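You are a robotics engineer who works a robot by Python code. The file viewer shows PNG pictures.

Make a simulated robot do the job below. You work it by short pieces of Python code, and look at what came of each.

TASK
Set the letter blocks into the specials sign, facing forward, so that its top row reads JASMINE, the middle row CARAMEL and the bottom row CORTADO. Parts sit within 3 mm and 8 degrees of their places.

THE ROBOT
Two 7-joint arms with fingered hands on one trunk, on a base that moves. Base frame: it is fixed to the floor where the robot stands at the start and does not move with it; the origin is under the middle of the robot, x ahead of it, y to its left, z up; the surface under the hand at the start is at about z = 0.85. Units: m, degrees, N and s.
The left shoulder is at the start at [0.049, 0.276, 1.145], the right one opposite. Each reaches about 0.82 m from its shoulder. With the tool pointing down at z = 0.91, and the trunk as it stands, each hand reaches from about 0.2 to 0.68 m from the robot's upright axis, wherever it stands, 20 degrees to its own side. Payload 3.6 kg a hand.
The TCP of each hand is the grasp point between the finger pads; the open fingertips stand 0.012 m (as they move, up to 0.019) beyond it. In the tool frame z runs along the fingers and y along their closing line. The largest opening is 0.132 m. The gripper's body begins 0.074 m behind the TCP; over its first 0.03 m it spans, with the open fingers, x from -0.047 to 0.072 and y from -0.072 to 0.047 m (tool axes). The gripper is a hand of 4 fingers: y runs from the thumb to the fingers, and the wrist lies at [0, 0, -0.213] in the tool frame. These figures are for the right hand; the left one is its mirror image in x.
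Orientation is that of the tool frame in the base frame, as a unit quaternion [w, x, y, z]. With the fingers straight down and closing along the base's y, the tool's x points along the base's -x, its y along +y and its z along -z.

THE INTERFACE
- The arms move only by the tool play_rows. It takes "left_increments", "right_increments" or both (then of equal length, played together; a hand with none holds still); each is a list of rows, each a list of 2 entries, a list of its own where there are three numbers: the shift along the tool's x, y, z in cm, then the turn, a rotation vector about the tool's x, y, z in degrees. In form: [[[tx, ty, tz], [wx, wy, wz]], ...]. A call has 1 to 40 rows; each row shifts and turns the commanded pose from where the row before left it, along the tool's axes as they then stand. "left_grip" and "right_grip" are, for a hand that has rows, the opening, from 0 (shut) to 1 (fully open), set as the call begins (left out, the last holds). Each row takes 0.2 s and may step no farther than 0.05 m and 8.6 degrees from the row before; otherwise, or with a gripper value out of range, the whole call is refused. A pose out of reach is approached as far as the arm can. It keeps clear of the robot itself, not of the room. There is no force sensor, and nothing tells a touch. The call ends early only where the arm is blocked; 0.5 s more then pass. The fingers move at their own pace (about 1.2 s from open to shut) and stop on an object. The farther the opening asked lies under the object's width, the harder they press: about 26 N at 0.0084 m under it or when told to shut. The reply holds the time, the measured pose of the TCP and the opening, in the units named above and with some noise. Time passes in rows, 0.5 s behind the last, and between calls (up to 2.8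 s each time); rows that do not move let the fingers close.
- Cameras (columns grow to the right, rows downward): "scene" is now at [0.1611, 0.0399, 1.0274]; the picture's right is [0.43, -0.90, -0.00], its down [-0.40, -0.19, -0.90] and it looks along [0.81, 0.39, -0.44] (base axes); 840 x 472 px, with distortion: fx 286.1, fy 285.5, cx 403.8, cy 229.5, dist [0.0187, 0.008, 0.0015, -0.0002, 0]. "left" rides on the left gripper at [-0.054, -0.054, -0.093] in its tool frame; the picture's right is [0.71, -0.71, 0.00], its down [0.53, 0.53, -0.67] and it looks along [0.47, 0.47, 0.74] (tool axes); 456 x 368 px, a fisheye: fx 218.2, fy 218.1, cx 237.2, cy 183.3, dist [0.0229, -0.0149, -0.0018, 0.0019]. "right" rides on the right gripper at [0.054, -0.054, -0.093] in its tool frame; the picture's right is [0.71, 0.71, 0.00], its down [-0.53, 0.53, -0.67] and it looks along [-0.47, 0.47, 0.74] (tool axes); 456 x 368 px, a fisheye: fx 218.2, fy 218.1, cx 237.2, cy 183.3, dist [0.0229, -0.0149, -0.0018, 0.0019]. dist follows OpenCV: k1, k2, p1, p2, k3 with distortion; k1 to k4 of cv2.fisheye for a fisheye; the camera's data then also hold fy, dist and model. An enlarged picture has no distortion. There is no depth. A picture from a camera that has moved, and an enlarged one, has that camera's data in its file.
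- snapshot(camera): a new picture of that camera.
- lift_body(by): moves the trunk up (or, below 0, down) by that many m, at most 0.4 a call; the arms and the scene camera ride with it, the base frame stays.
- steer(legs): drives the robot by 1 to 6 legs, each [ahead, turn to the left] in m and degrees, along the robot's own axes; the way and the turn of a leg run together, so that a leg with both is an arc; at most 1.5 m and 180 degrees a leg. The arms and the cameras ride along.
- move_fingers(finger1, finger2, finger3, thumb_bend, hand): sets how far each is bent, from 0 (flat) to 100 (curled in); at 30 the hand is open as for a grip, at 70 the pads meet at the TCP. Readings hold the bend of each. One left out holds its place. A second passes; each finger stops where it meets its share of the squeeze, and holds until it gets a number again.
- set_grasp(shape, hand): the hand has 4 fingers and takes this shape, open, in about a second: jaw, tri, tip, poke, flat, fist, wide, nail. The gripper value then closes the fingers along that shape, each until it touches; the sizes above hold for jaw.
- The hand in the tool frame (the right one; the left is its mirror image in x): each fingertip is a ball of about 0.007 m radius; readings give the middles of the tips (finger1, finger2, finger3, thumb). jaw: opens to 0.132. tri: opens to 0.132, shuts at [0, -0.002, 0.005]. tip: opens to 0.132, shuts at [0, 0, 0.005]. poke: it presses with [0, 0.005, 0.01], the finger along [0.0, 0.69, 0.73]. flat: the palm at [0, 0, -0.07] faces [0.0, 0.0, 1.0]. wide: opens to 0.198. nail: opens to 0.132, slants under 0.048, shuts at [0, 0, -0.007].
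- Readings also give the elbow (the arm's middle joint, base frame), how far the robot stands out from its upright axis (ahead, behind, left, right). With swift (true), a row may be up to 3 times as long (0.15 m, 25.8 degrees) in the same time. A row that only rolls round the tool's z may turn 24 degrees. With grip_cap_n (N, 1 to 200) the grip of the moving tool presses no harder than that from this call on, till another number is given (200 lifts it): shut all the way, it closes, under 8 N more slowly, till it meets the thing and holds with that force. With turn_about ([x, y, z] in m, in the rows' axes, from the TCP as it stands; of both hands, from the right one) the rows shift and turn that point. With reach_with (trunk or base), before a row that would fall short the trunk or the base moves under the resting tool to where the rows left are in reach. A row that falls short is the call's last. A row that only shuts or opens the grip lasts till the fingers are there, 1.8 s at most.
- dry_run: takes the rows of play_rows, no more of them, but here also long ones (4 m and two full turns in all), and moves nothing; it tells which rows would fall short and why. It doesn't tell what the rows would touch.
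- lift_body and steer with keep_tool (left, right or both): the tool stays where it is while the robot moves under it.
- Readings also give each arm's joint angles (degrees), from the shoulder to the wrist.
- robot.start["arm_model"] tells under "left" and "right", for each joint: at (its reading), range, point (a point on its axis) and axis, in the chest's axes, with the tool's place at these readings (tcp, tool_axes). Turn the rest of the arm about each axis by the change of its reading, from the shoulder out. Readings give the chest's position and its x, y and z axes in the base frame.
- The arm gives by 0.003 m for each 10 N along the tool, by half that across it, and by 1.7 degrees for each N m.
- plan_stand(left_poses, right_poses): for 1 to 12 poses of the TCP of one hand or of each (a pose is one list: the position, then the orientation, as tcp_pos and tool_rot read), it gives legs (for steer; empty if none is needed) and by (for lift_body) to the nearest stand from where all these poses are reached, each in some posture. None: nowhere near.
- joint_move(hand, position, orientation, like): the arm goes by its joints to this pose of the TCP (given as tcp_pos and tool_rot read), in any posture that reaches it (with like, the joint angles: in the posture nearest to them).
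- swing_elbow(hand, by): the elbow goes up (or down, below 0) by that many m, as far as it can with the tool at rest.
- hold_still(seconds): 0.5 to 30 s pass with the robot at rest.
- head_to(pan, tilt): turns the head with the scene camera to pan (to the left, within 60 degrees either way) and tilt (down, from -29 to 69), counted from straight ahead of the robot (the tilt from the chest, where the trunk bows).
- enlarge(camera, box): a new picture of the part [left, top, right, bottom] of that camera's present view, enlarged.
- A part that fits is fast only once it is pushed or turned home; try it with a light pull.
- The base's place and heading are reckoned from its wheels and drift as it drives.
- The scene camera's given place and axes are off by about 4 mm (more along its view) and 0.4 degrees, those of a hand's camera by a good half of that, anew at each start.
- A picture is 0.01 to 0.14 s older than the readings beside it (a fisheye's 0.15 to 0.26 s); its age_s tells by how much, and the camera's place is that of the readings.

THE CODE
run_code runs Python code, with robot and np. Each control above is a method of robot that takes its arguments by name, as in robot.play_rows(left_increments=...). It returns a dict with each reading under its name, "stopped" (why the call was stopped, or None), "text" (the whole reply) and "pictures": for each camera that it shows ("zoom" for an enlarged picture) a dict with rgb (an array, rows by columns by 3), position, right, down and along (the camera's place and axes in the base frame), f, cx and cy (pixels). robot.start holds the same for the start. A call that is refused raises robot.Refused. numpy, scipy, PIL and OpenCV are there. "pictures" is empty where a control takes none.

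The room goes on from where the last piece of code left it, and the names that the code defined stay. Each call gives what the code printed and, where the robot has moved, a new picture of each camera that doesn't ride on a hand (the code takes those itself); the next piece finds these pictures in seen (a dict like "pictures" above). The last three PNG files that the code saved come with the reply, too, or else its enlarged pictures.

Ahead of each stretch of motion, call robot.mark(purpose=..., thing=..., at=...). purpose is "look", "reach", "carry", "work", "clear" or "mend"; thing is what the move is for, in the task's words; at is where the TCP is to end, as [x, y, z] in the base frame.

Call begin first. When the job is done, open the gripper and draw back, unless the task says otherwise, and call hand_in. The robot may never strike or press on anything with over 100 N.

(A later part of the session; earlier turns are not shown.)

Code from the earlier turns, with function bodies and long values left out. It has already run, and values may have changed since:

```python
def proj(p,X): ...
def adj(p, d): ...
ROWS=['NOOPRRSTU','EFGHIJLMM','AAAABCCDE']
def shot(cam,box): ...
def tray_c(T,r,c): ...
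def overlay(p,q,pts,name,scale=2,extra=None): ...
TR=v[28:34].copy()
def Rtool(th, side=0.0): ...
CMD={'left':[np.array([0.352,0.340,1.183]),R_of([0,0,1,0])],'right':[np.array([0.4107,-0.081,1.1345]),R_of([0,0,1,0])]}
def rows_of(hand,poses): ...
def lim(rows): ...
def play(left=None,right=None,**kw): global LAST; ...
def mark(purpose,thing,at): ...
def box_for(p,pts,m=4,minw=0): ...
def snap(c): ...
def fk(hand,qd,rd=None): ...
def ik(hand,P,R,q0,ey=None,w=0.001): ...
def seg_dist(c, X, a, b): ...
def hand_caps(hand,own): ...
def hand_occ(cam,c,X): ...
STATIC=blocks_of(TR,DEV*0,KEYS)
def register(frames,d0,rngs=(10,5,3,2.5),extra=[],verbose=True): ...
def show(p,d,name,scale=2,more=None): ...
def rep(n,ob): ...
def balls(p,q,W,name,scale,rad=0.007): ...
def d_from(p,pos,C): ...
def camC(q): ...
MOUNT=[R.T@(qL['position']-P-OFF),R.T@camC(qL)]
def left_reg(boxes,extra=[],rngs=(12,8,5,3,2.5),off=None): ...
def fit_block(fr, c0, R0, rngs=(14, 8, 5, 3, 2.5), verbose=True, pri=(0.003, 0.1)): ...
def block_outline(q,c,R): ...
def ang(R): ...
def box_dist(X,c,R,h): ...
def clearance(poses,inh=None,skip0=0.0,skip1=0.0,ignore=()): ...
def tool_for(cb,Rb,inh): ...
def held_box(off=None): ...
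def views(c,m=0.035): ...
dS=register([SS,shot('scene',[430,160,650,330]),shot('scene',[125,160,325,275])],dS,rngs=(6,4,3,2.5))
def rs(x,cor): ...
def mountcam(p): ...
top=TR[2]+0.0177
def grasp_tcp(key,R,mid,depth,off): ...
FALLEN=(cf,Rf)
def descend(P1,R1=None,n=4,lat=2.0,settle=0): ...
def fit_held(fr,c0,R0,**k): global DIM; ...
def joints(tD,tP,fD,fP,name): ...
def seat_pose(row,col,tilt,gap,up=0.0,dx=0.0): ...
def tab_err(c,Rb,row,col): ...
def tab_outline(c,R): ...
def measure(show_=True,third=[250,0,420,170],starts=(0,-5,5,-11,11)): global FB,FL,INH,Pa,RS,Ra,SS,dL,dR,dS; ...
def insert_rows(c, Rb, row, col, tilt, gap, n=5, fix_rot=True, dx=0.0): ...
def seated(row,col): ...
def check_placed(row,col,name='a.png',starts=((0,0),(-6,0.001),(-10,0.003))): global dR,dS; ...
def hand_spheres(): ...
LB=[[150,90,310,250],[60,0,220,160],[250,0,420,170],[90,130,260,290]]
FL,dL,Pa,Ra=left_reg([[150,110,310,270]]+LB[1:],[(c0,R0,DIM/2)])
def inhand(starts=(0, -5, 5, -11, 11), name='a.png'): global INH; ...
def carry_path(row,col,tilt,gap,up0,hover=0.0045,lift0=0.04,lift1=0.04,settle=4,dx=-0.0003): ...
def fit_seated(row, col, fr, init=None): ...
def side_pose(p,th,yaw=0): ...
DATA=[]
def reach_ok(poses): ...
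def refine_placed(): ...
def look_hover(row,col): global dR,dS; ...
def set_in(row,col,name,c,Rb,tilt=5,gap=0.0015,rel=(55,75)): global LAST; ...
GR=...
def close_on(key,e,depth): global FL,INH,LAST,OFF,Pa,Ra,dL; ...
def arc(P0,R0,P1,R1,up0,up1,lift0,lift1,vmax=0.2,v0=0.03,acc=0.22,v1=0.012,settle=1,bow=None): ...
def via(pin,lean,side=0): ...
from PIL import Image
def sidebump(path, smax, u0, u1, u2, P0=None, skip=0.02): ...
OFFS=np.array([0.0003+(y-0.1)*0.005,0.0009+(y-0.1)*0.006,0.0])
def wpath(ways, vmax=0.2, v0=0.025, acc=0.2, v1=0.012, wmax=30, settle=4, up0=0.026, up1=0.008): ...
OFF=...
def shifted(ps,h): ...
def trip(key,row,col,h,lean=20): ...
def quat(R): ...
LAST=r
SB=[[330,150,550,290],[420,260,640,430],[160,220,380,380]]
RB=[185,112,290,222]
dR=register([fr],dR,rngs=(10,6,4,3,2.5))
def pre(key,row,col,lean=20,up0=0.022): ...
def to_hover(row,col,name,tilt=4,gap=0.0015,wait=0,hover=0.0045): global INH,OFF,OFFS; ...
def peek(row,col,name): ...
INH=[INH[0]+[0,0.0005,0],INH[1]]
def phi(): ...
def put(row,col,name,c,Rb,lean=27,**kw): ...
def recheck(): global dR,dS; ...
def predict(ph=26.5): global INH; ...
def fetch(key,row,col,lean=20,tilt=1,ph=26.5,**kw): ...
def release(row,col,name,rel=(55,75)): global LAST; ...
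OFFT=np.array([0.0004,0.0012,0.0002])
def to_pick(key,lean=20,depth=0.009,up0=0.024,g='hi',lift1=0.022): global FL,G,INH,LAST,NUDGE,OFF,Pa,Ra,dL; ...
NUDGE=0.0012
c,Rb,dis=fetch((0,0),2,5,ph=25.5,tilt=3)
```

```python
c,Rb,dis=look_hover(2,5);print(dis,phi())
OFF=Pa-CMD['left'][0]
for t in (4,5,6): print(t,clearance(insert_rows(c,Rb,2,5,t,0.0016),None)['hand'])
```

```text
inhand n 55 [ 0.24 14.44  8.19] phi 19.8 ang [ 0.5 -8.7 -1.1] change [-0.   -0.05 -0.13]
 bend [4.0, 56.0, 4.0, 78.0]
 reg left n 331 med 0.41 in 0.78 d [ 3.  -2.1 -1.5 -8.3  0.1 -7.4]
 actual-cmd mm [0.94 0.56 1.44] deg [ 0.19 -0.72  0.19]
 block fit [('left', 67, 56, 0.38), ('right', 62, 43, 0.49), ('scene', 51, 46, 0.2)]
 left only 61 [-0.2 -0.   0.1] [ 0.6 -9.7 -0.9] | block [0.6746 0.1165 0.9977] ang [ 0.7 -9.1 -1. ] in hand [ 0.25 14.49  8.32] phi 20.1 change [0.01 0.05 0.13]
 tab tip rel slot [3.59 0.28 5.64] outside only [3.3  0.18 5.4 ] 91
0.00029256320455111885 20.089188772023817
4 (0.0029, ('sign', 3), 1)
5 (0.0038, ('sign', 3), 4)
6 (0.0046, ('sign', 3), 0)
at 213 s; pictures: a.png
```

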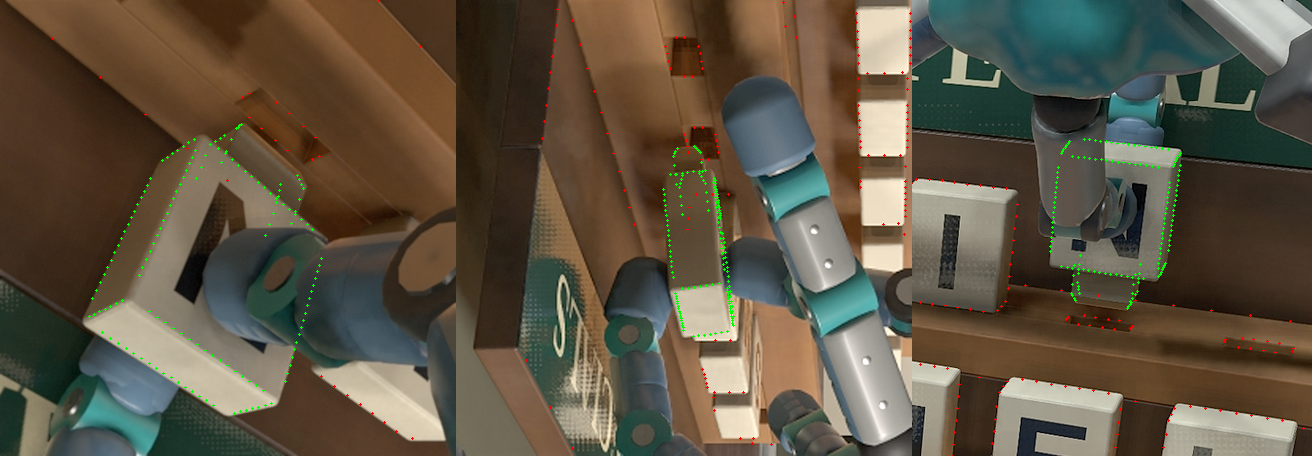

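```python
set_in(2,5,'letter block N',c,Rb,tilt=5.5,gap=0.0016)
```

```text
left t 214.4 stopped None read-cmd mm [1.2 0.1 1.4] deg [ 0.06 -0.06  0.23]
 in slot [-1.8  0.7  1. ] [-0.6 -5.5 -0.3] 87
 open 215.5 [4.0, 55.0, 4.0, 76.0]
 placed (2, 5) off mm [-1.4  0.7  0.3] ang [ 0.3 -6.  -3.8] n 95
at 216 s; pictures: scene, b.png
```

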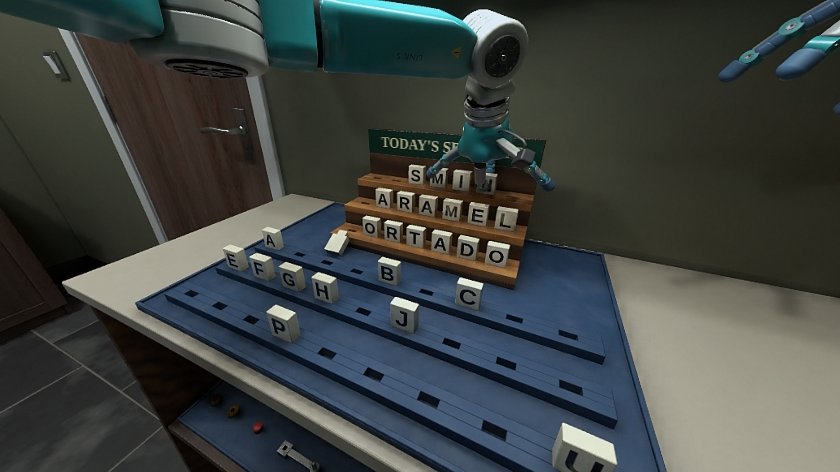

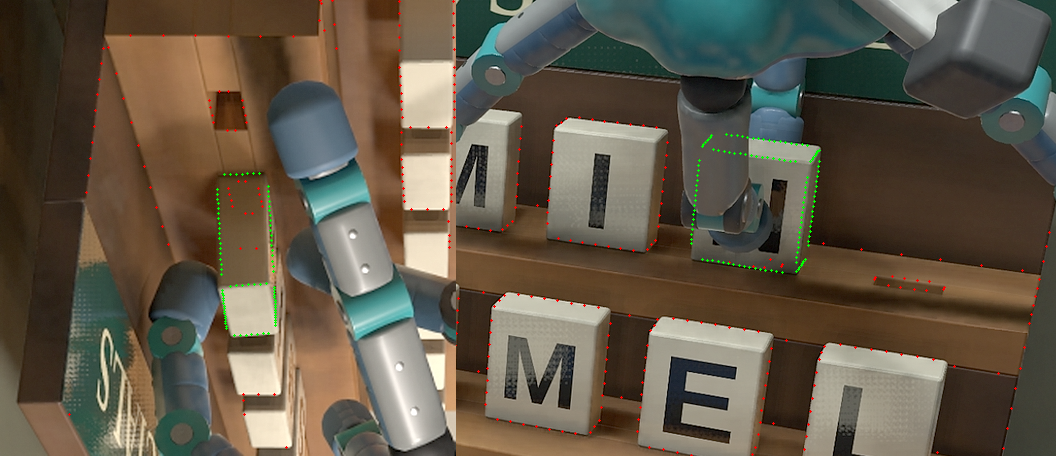

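```python
NUDGE=0.0008
c,Rb,dis=fetch((1,0),2,6,ph=24.5,tilt=3.5)
```

```text
pre (1, 0) (2, 6) True  (0.0005, ('sign', 3), 0)
letter block E rows 20 k 0 (0.0121, (1, 0), 15) (0.0119, ('sign', 3), 2) [3.9 0.6]
left t 219.7 stopped None read-cmd mm [ 3.1 -0.   0.4] deg [-0.29 -0.44 -0.17]
 reg left n 287 med 0.25 in 0.86 d [ 2.1  0.5 -2.3  0.3  5.2 -1. ]
 actual-cmd mm [ 1.06  1.5  -0.32] deg [-0.01 -0.14 -0.11]
 mid [ 1.5  0.3 16.5] [3.0, 55.0, 4.0, 76.0] right elbow y -0.3185
left t 220.8 stopped None read-cmd mm [ 3.1 -1.2 -0.6] deg [ 0.03  0.04 -0.11]
 grip [3.0, 57.0, 4.0, 79.0] [[0.0009, 0.0285, 0.0062], [0.0006, 0.0055, -0.0029]]
 inhand n 57 [ 0.55 14.23  8.83] phi 21.5 ang [-0.1  1.5  0.6] change [ 0.58 -0.38 -0.26]
 seated (2, 5) [-0.1  0.2  0.2] [ 0.1 -0.6  0.2] 158
 predicted [ 0.5498 14.6115  8.3873] 24.50014016773423
 carry rows 25 k 7 {'hand': (0.0037, ('sign', 3), 18), 'block': (0.0121, ('s', 2, 5), 18)} end {'hand': (0.0036, ('sign', 3), 0), 'block': (1, None)}
left t 226.8 stopped None read-cmd mm [ 1.2 -0.2  1. ] deg [-0.09  0.01 -0.04]
 inhand n 58 [ 0.4  13.69  8.21] phi 23.4 ang [-0.1 -4.6 -1.1] change [-0.15 -0.22 -0.18]
 bend [3.0, 57.0, 4.0, 79.0]
 reg left n 266 med 0.29 in 0.82 d [ 3.  -0.6 -2.1 -7.1 -1.7 -6.1]
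 actual-cmd mm [-0.15  0.4   0.26] deg [ 0.19 -0.52  0.05]
 block fit [('left', 61, 46, 0.34), ('right', 65, 54, 0.27), ('scene', 55, 54, 0.15)]
 left only 56 [-0.6 -0.1  0.2] [ 0.1 -5.2 -1. ] | block [0.6734 0.0705 0.9966] ang [ 0.  -4.  -0.6] in hand [ 0.5  14.02  8.6 ] phi 24.5 change [0.09 0.33 0.39]
 tab tip rel slot [0.16 0.03 4.2 ] outside only [-0.15 -0.04  4.06] 113
0.00044306824432391843 [82.5, 20.3, -70.7, 56.2, -119.2, 70.2, -125.6]
at 227 s; pictures: scene, c.png, a.png
```

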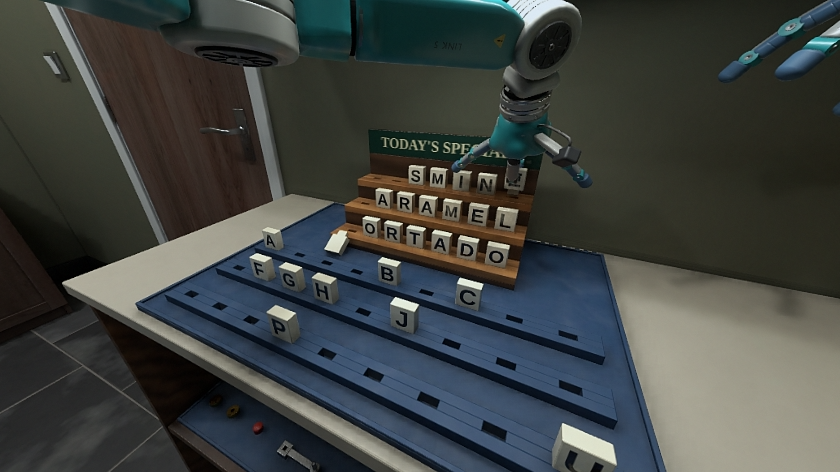

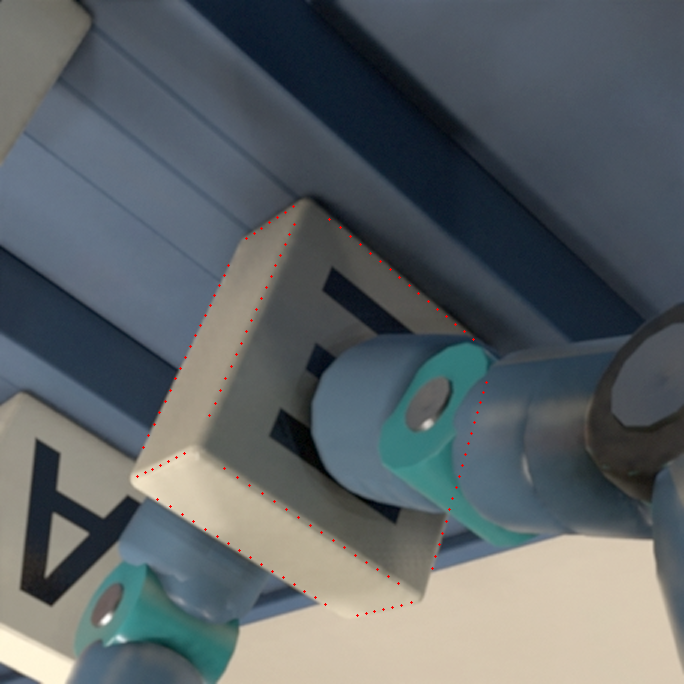

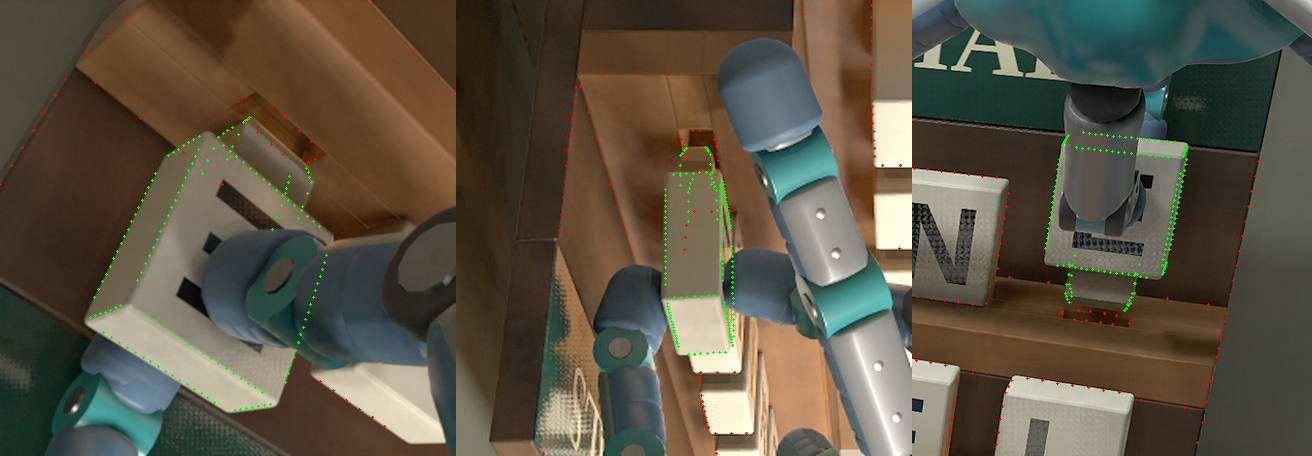

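```python
def carry_path(row,col,tilt,gap,up0,hover=0.0045,lift0=0.04,lift1=0.04,settle=4,dx=-0.0003):
    Pf,Rh=seat_pose(row,col,tilt,gap);Phv=Pf+[dx,0,0.012-gap+hover]-OFFS
    for k in range(8):
        path=arc(*CMD['left'],Phv,Rh,up0,0.008,lift0+0.01*k,lift1+0.01*k,v0=0.025,acc=0.2,settle=settle)
        cl=clearance(path,INH,up0*0.9,0.012,ignore=[('sign',3)])
        if cl['block'][0]>0.007 and cl['hand'][0]>0.004: break
    c2=clearance(path,INH,up0*0.9,0.0)['hand'];print(' carry rows',len(path),'k',k,cl,'all',c2);assert k<7 and c2[0]>0.002
    d=robot.dry_run(left_increments=rows_of('left',path+[(Pf-OFFS,Rh)]))['text'];assert d.startswith('every row'),d
    return path,Pf
put(2,6,'E',c,Rb,lean=28)
```

```text
tilt 3.5
left t 228.1 stopped None read-cmd mm [ 1.1 -0.   2.3] deg [-0.06 -0.51  0.06]
 in slot [-0.5  0.2  3. ] [-0.5 -2.6  0. ] 89
 open 229.0 [3.0, 55.0, 4.0, 75.0]
 placed (2, 6) off mm [-0.5  0.2  0.4] ang [ 0.1 -1.8  0.2] n 119
at 229 s; pictures: scene, b.png
```

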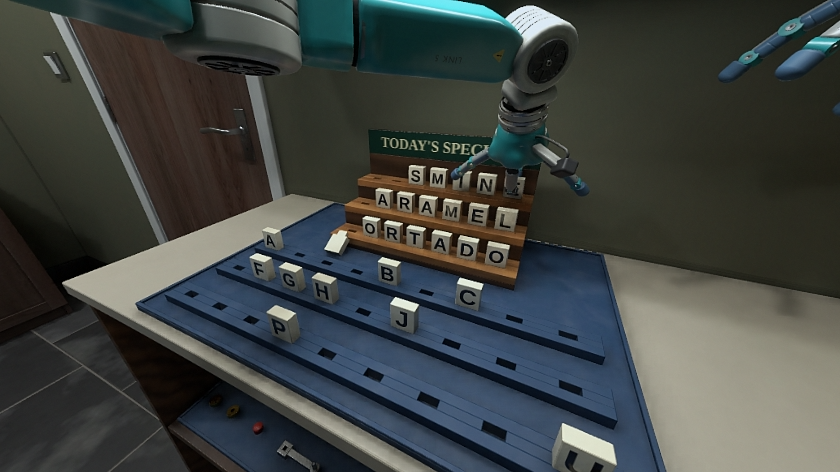

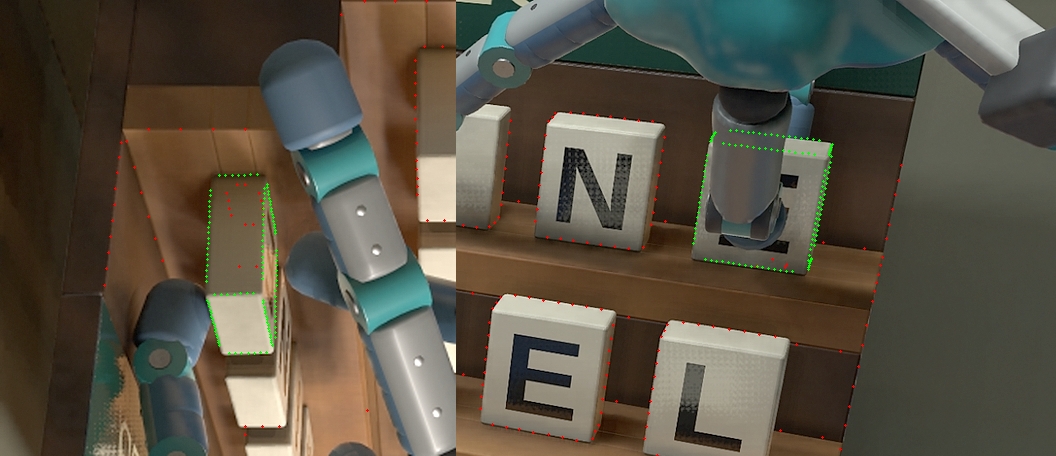

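```python
c,Rb,dis=fetch((2,0),2,1,ph=24.5,tilt=3.5)
```

```text
pre (2, 0) (2, 1) True  (0.0009, ('sign', 3), 0)
letter block A rows 20 k 0 (0.0118, (2, 0), 15) (0.0085, ('sign', 3), 2) [3.8 1. ]
left t 233.2 stopped None read-cmd mm [ 2.3 -0.5 -1. ] deg [-0.13 -0.6  -0.14]
 reg left n 185 med 0.3 in 0.86 d [ 2.6  0.3 -2.5  0.5  5.9 -1.3]
 actual-cmd mm [ 0.63  0.08 -1.45] deg [ 0.19 -0.35 -0.26]
 mid [ 1.1 -1.2 15.5] [3.0, 55.0, 3.0, 75.0] right elbow y -0.3216
left t 234.5 stopped None read-cmd mm [ 4.2 -0.7 -0.3] deg [-0.13 -0.6  -0.14]
 grip [3.0, 57.0, 3.0, 79.0] [[-0.0004, 0.0288, 0.005], [0.0, 0.0058, -0.0035]]
 inhand n 54 [-0.78 13.74  8.99] phi 21.4 ang [0.5 1.4 0.6] change [-0.69 -0.87 -0.04]
 seated (2, 6) [-0.1  0.2 -0.5] [ 0.1 -0.3  0.1] 153
 predicted [-0.7767 14.2668  8.5456] 24.50005933185551
 carry rows 18 k 0 {'hand': (0.02, ('s', 2, 3), 12), 'block': (0.0135, ('s', 2, 2), 12)} all (0.0052, ('sign', 3), 12)
left t 239.4 stopped None read-cmd mm [-0.1  0.4  0.6] deg [ 0.   -0.23 -0.09]
 inhand n 65 [-0.67 14.11  8.73] phi 23.7 ang [ 0.3 -4.3  0.5] change [0.1  0.54 0.18]
 bend [3.0, 56.0, 3.0, 79.0]
 reg left n 432 med 0.34 in 0.82 d [ 3.2  0.5 -2.2 -3.3  1.3 -2.4]
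 actual-cmd mm [0.37 1.74 1.39] deg [ 0.23 -0.4  -0.14]
 block fit [('left', 69, 66, 0.22), ('right', 31, 22, 0.6), ('scene', 41, 28, 0.33)]
 left only 67 [ 0.1  0.  -0. ] [ 0.6 -4.7  0.5] | block [0.6752 0.3008 0.9979] ang [ 0.6 -4.9 -0.5] in hand [-0.7  14.09  8.66] phi 23.5 change [-0.03 -0.02 -0.07]
 tab tip rel slot [0.35 0.35 5.61] outside only [0.25 0.33 5.98] 52
0.0004964150205197633 [71.1, 50.7, -65.7, 72.2, -111.8, 64.0, -142.2]
at 239 s; pictures: scene, c.png, a.png
```

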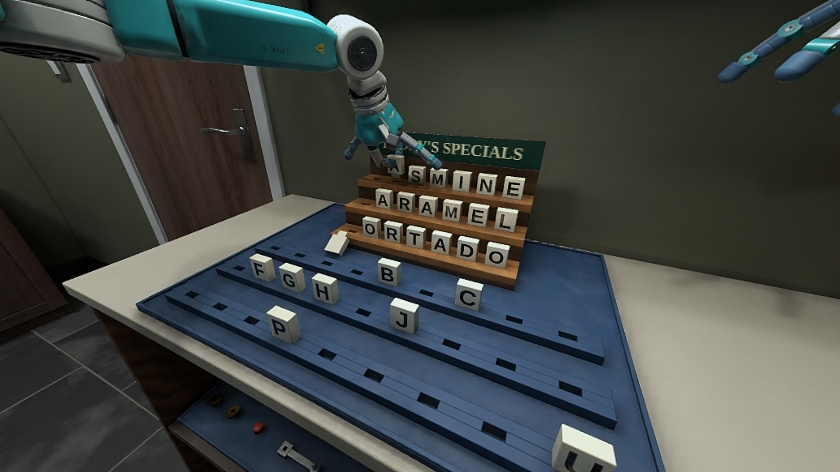

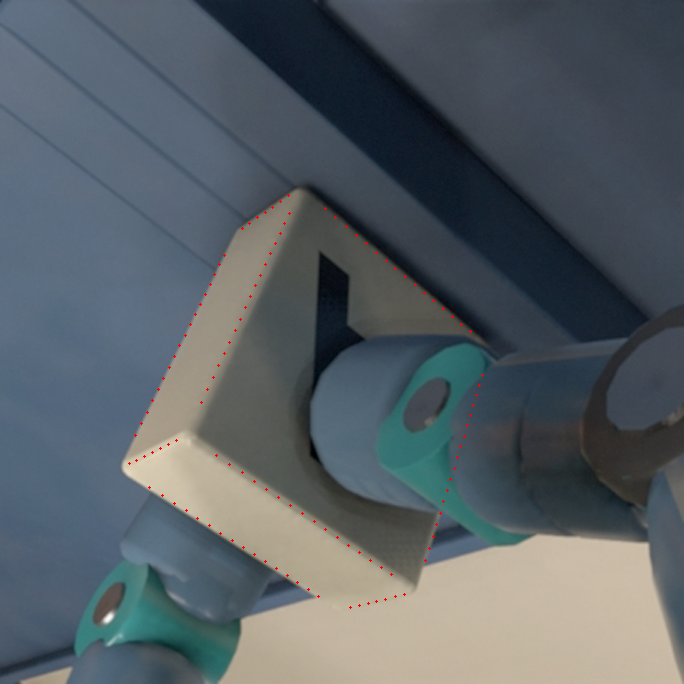

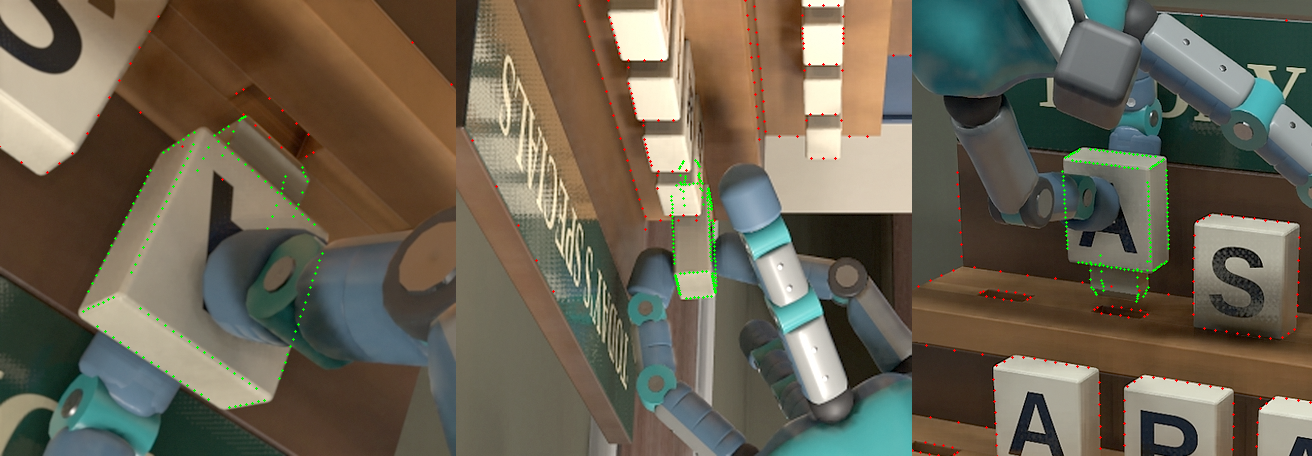

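```python
put(2,1,'A',c,Rb,lean=27.5)
```

```text
tilt 4.0
left t 240.7 stopped None read-cmd mm [ 1.5 -0.3  1.9] deg [-0.07 -0.22 -0.19]
 in slot [-0.8 -0.4  0.7] [ 0.2 -3.8 -0.2] 64
 open 241.6 [3.0, 55.0, 3.0, 75.0]
 placed (2, 1) off mm [-0.5 -0.5  0.4] ang [ 0.  -2.1 -0.8] n 72
at 242 s; pictures: scene, b.png
```

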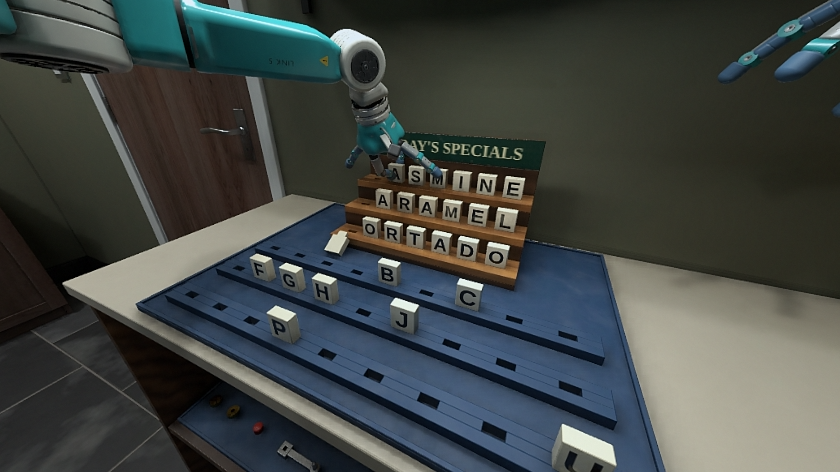

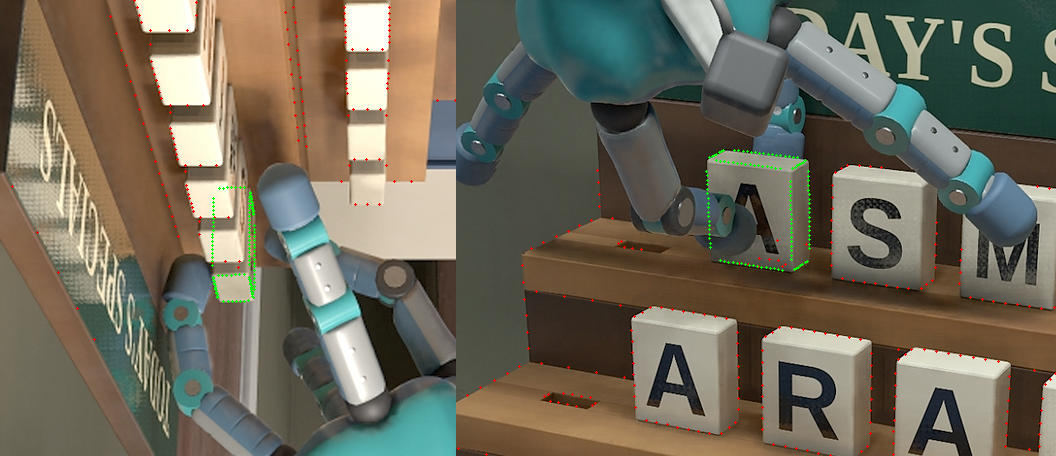

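```python
c,Rb,dis=fetch((1,5),2,0,ph=24.5,tilt=3.5)
```

```text
pre (1, 5) (2, 0) True  (-0.0013, ('sign', 3), 0)
letter block J rows 17 k 0 (0.0118, (1, 5), 12) (0.0118, (1, 5), 12) [3.9 1.2]
left t 245.1 stopped None read-cmd mm [ 0.2 -0.5 -0.1] deg [-0.11 -0.11 -0.22]
 reg left n 108 med 0.24 in 0.84 d [ 1.6 -0.6 -2.4 -1.2  1.  -3.2]
 actual-cmd mm [-0.68  1.57  0.22] deg [ 0.06 -0.27 -0.17]
 mid [-0.2  0.3 17.1] [3.0, 55.0, 3.0, 75.0] right elbow y -0.3222
left t 246.3 stopped None read-cmd mm [ 2.  -0.1  0.8] deg [-0.13 -0.12 -0.14]
 grip [3.0, 57.0, 3.0, 79.0] [[-0.0003, 0.028, 0.0066], [-0.0003, 0.0046, -0.0029]]
 inhand n 54 [ 0.22 13.26  9.02] phi 20.9 ang [1.2 0.9 0.8] change [ 0.27 -1.35 -0.03]
 seated (2, 1) [-0.3 -0.3 -0.1] [ 0.1 -0.4  0. ] 73
 predicted [ 0.2151 13.9163  8.575 ] 24.49965383913045
 carry rows 20 k 0 {'hand': (0.0184, (1, 3), 1), 'block': (0.0088, ('s', 2, 1), 12)} all (0.0064, ('sign', 3), 14)
left t 251.7 stopped None read-cmd mm [ 0.3 -1.1  0.9] deg [-0.    0.01 -0.09]
 inhand n 61 [ 0.07 13.82  9.  ] phi 26.1 ang [-1.  -1.8  0.2] change [-0.15  0.6   0.43]
 bend [3.0, 56.0, 3.0, 79.0]
 reg left n 384 med 0.35 in 0.72 d [ 2.7  0.4 -1.4 -3.   0.7 -3.6]
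 actual-cmd mm [-0.29  1.43  1.03] deg [ 0.3  -0.26 -0.08]
 block fit [('left', 64, 64, 0.15), ('right', 9, 0, 1.59), ('scene', 49, 30, 0.7)]
 left only 62 [-0.1  0.   0. ] [-0.7 -2.1  0. ] | block [0.6751 0.346  0.9973] ang [-0.7 -2.2 -0.1] in hand [ 0.07 13.87  9.05] phi 26.0 change [0.01 0.05 0.05]
 tab tip rel slot [-1.68 -1.12  4.87] outside only [-1.96 -1.33  4.87] 43
0.0006676423582423174 [69.9, 54.8, -65.7, 70.3, -107.3, 61.4, -148.9]
at 252 s; pictures: scene, c.png, a.png
```

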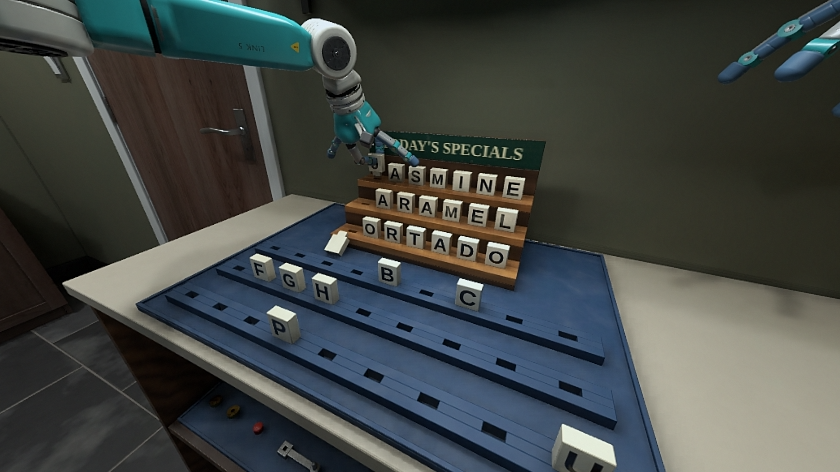

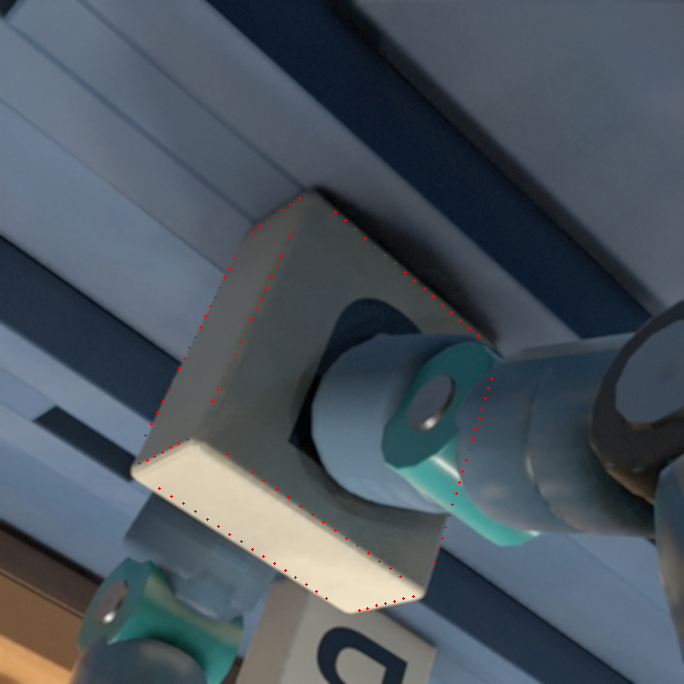

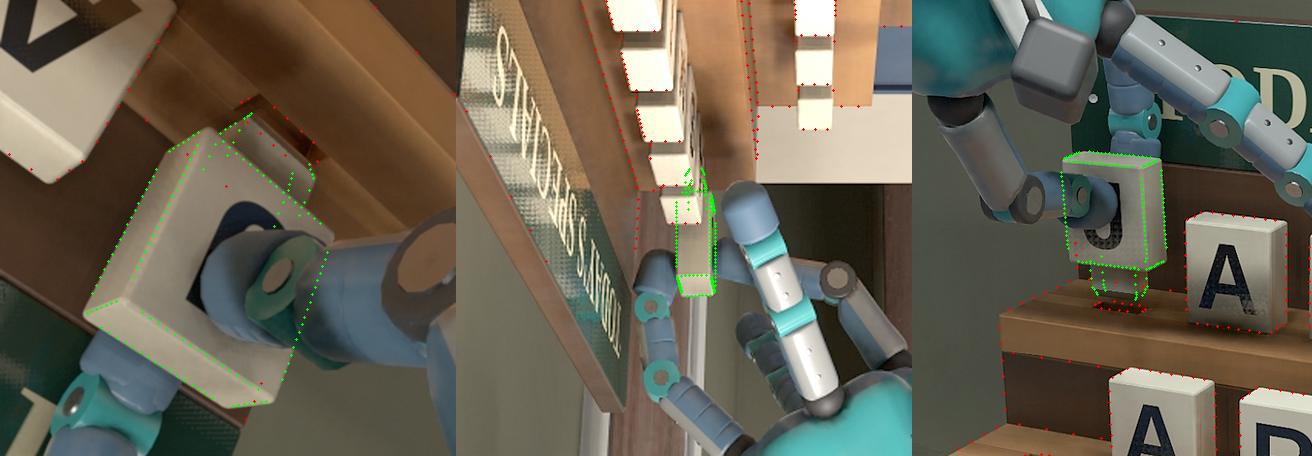

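```python
put(2,0,'J',c+[0.0004,0,0],Rb,lean=28)
```

```text
tilt 2.0
left t 253.0 stopped None read-cmd mm [ 1.9 -0.1  1.5] deg [-0.22  0.09 -0.19]
 in slot [0.4 0.1 0.8] [ 0.1 -2.  -0.6] 60
 open 254.0 [3.0, 55.0, 3.0, 75.0]
 placed (2, 0) off mm [ 0.4 -0.   0.3] ang [ 0.3 -1.6  0.6] n 69
at 254 s; pictures: scene, b.png
```

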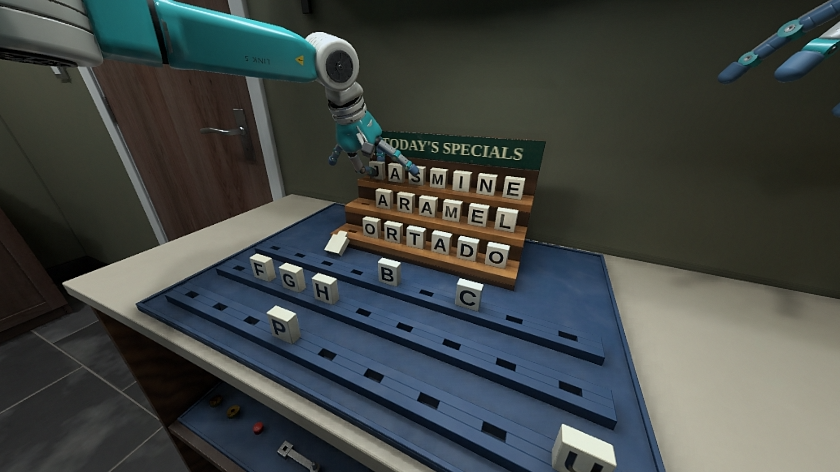

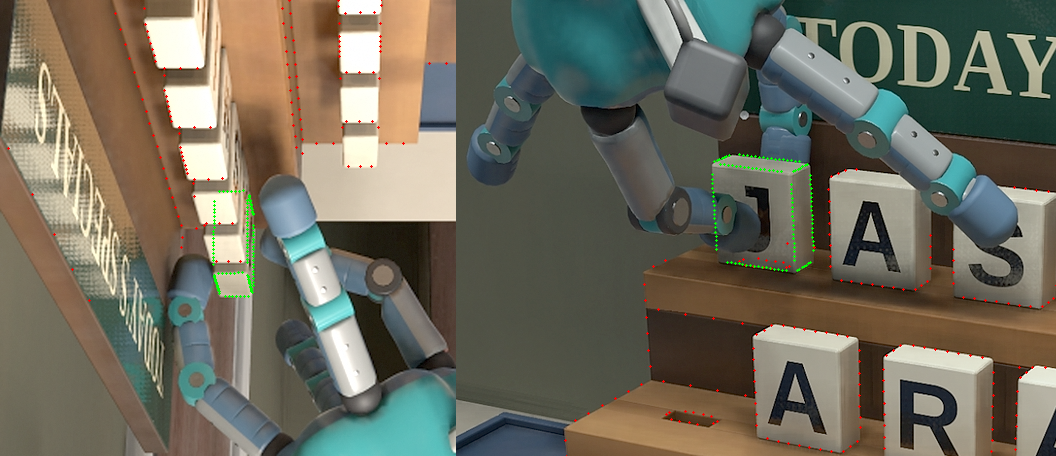

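```python
c,Rb,dis=fetch((2,6),1,0,ph=25,tilt=2)
```

```text
pre (2, 6) (1, 0) True  (0.0024, ('sign', 2), 0)
letter block C rows 17 k 0 (0.0128, ('s', 2, 0), 2) (0.0072, ('sign', 3), 2) [4.  1.3]
left t 257.5 stopped None read-cmd mm [3.3 1.5 1.7] deg [-0.08 -0.36  0.03]
 reg left n 120 med 0.19 in 0.76 d [-0.7 -1.8 -2.3 -3.9 15.3 -6. ]
 actual-cmd mm [2.18 0.2  0.37] deg [ 0.33 -0.16  0.61]
 mid [ 2.7 -0.9 17.2] [3.0, 55.0, 3.0, 74.0] right elbow y -0.3222
left t 258.6 stopped None read-cmd mm [ 2.5 -0.2  1. ] deg [-0.08 -0.36  0.03]
 grip [3.0, 56.0, 3.0, 79.0] [[-0.0002, 0.0293, 0.0059], [-0.0009, 0.0053, -0.0017]]
 inhand n 58 [-0.32 14.35  9.9 ] phi 21.4 ang [0.1 1.4 0.9] change [-0.47 -0.26  0.81]
 seated (2, 0) [ 0.   0.7 -0.6] [-0.1 -0.3  0.7] 46
 predicted [-0.3255 14.6801  9.4494] 25.000424283684346
 carry rows 19 k 2 {'hand': (0.0155, ('sign', 2), 13), 'block': (0.0081, ('s', 1, 1), 11)} all (0.0079, ('sign', 2), 14)
left t 263.8 stopped None read-cmd mm [-0.1 -1.3  1.3] deg [ 0.14 -0.17  0.12]
 inhand n 58 [-0.43 12.99  9.8 ] phi 22.0 ang [ 0.2 -5.  -0.3] change [-0.11 -0.99  0.35]
 bend [3.0, 57.0, 3.0, 78.0]
 seated (2, 0) [-0.  -0.5 -0.4] [ 0.1 -0.3  0.9] 67
 reg left n 417 med 0.34 in 0.75 d [ 1.1  0.  -2.2  0.   1.2 -2. ]
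 actual-cmd mm [0.02 0.54 0.17] deg [ 0.34 -0.09  0.08]
 block fit [('left', 57, 52, 0.16), ('right', 35, 34, 0.3), ('scene', 53, 35, 0.37)]
 left only 56 [ 0.4  0.1 -0.3] [ 0.6 -5.1 -0.4] | block [0.6225 0.3456 0.9559] ang [ 0.8 -5.4 -0.4] in hand [-0.54 12.79  9.44] phi 21.7 change [-0.11 -0.2  -0.36]
 tab tip rel slot [-0.45 -1.22  3.68] outside only [-0.42 -0.77  3.79] 83
0.0001265816410531827 [64.7, 61.0, -68.4, 85.3, -113.0, 59.7, -138.0]
at 264 s; pictures: scene, c.png, a.png
```

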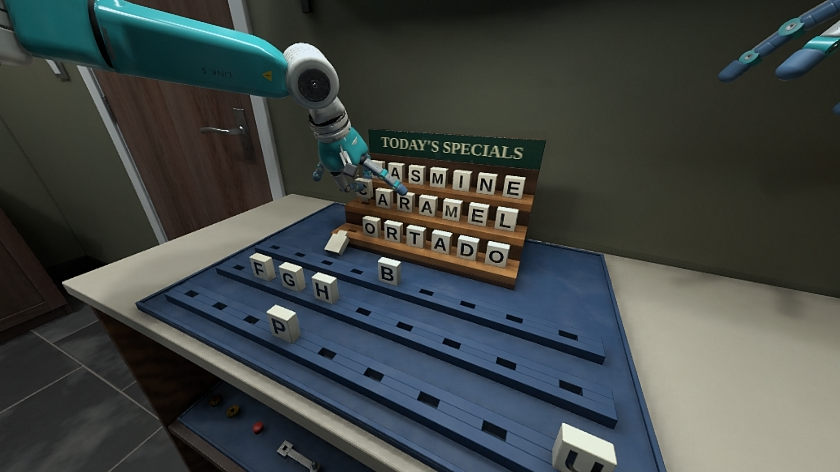

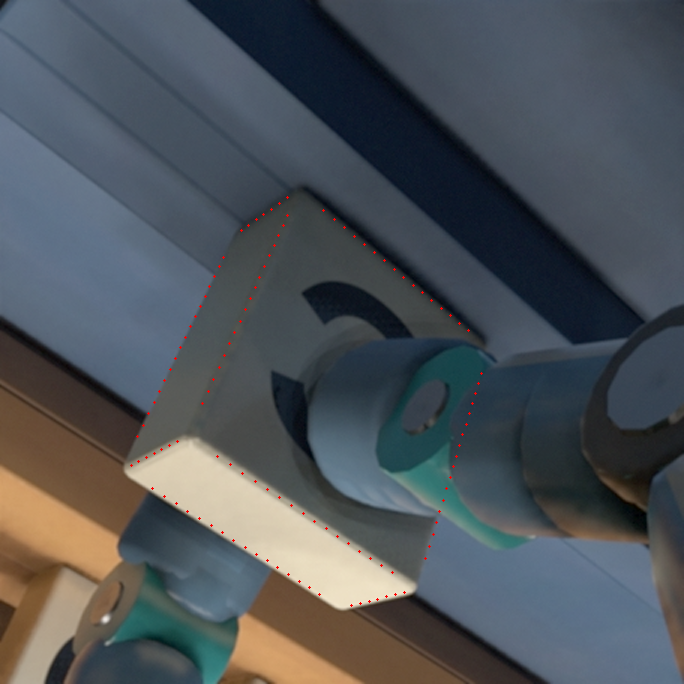

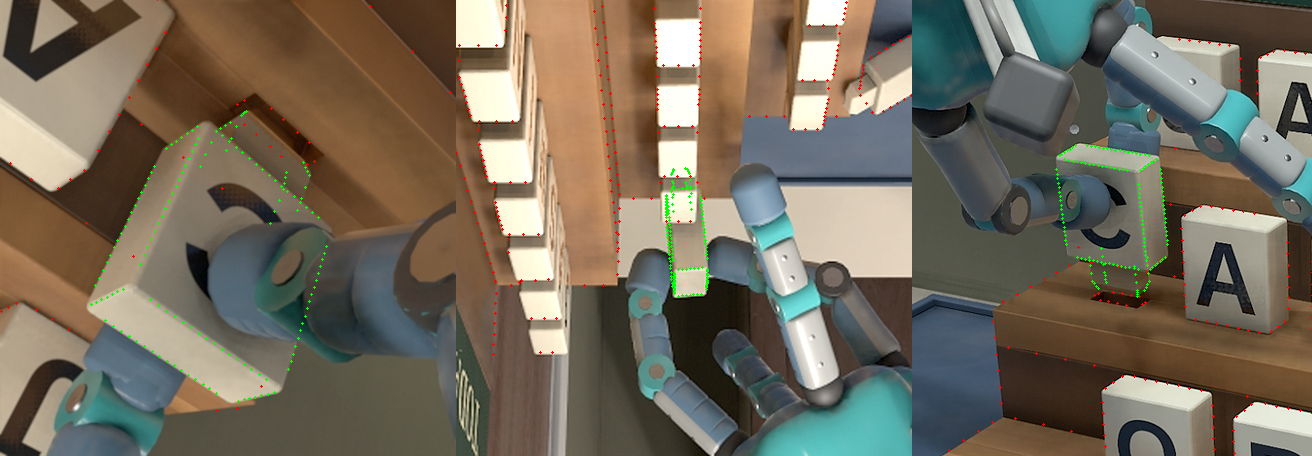

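```python
put(1,0,'C',c,Rb,lean=26)
```

```text
tilt 4.3
left t 265.1 stopped None read-cmd mm [0.7 0.1 1.2] deg [-0.12 -0.4  -0.03]
 in slot [-1.3  0.9  1.7] [ 0.8 -6.4  1.1] 62
 open 266.0 [3.0, 55.0, 3.0, 74.0]
 placed (1, 0) off mm [ 1.   1.4 -0.4] ang [ 1.5 -3.6 -0.1] n 66
at 266 s; pictures: scene, b.png
```

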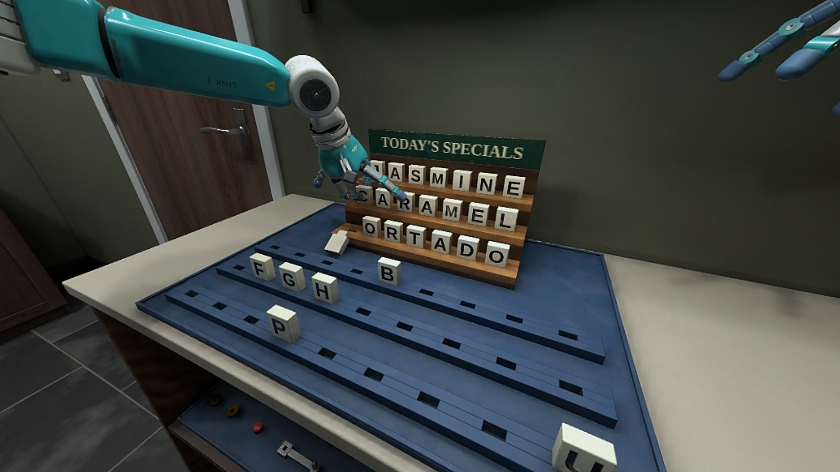

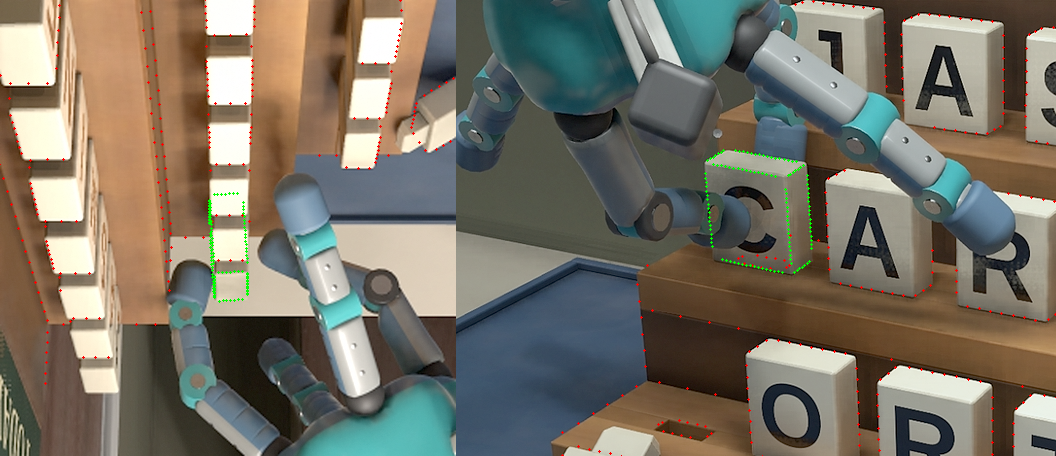

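```python
print(TR); print(FALLEN,STATIC['fallen'])
dS=register([shot('scene',b) for b in SB],dS,rngs=(6,4,3,2.5));dR=register([shot('right',RB)],dR,rngs=(5,3,2.5))
p=shot('scene',[380,260,660,440]);q=adj(p,dS)
X=[]
for r_ in range(3):
    a,b=tray_c(TR,r_,0),tray_c(TR,r_,8)
    for dx in(-0.019,0.019):
        for t in np.linspace(-0.06,1.06,80): X.append([a[0]+(b[0]-a[0])*t+dx,a[1]+(b[1]-a[1])*t,0.8722])
    for c_ in range(9):
        o=tray_c(TR,r_,c_)
        for dx in(-0.0043,0.0043):
            for dy in(-0.0095,0,0.0095): X.append([o[0]+dx,o[1]+dy,0.8722])
p2=dict(p);p2['rgb']=(255*(p['rgb']/255.)**0.6).astype(np.uint8)
overlay(p2,q,np.array(X),'a.png',2)
```

```text
[ 0.3982  0.211   0.8899 -0.0094  0.06    0.0731]
(array([0.5272, 0.3505, 0.8743]), array([[-0.521 , -0.0082, -0.8535],
       [ 0.0023,  0.9999, -0.011 ],
       [ 0.8536, -0.0077, -0.5209]])) (array([0.5272, 0.3505, 0.8743]), array([[-0.521 , -0.0082, -0.8535],
       [ 0.0023,  0.9999, -0.011 ],
       [ 0.8536, -0.0077, -0.5209]]))
 reg scene n 1122 med 0.24 in 0.84 d [ 0.  -6.  -5.3 -6.6  2.8  2. ]
 reg right n 390 med 0.35 in 0.85 d [-1.8  0.   4.2  3.2 -0.8  3.3]
at 266 s; pictures: a.png
```

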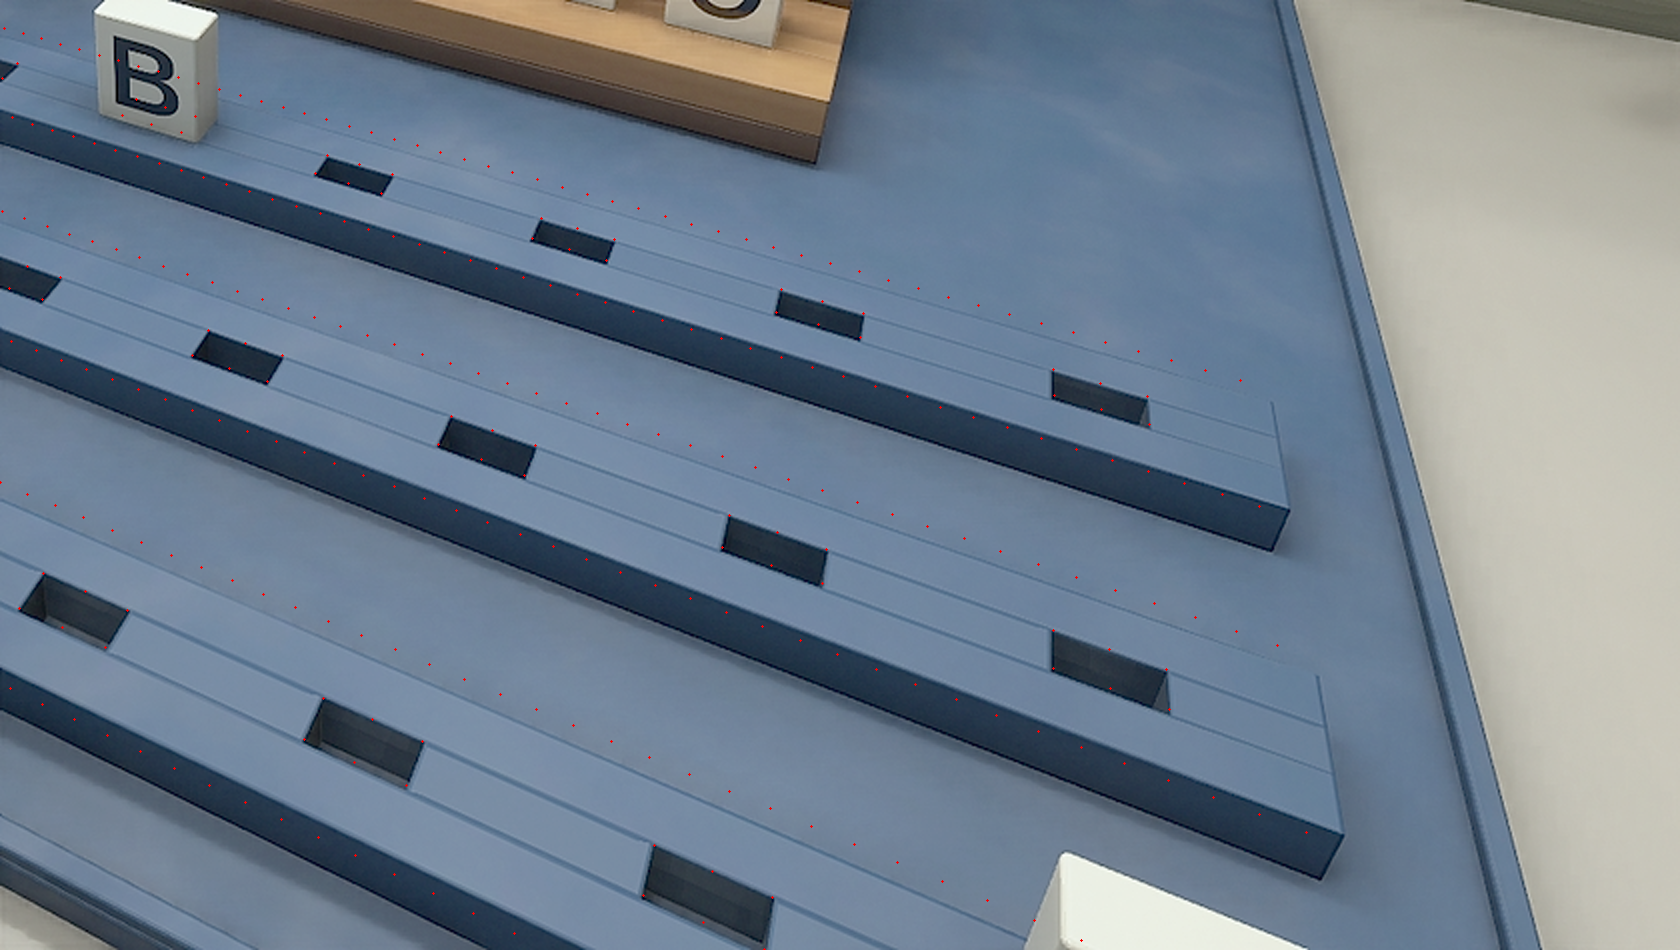

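```python
FL,dL,Pa,Ra=left_reg([[150,110,310,270],[60,0,220,160],[250,0,420,170],[90,130,260,290],[170,40,310,180]])
print(MOUNT)
def housing(back=0.02,h=(0.013,0.013,0.011)):
    return MOUNT[0]-MOUNT[1][:,2]*back,MOUNT[1],np.array(h)
def box_edges(c,R,h,n=8):
    o=[]
    for ax in range(3):
        for a in(-1,1):
            for b in(-1,1):
                for t in np.linspace(-1,1,n):
                    v=np.zeros(3);v[ax]=t;v[(ax+1)%3]=a;v[(ax+2)%3]=b;o.append(c+R@(v*h))
    return np.array(o)
c_,R_,h_=housing();E=Pa+box_edges(c_,R_,h_)@Ra.T
PR,PSc=snap('right'),snap('scene')
a=shot('scene',box_for(adj(PSc,dS),E,12,70));b=shot('right',box_for(adj(PR,dR),E,12,70))
ims=[]
for p,d in((a,dS),(b,dR)):
    p2=dict(p);p2['rgb']=(255*(p['rgb']/255.)**0.6).astype(np.uint8);ims.append(overlay(p2,adj(p,d),E,None,1.5,proj(adj(p,d),np.array([Pa+Ra@MOUNT[0]]))))
Image.fromarray(np.hstack([ims[0][:684,200:1100],ims[1][:684]])).save('a.png')
```

```text
reg left n 416 med 0.42 in 0.68 d [2.5 0.7 0.1 3.7 3.2 0.1]
 actual-cmd mm [1.08 1.36 0.21] deg [ 0.14 -0.22 -0.32]
[array([-0.054 , -0.0542, -0.095 ]), array([[ 0.703 ,  0.5313,  0.4728],
       [-0.7112,  0.5233,  0.4695],
       [ 0.0021, -0.6663,  0.7457]])]
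at 266 s; pictures: a.png
```

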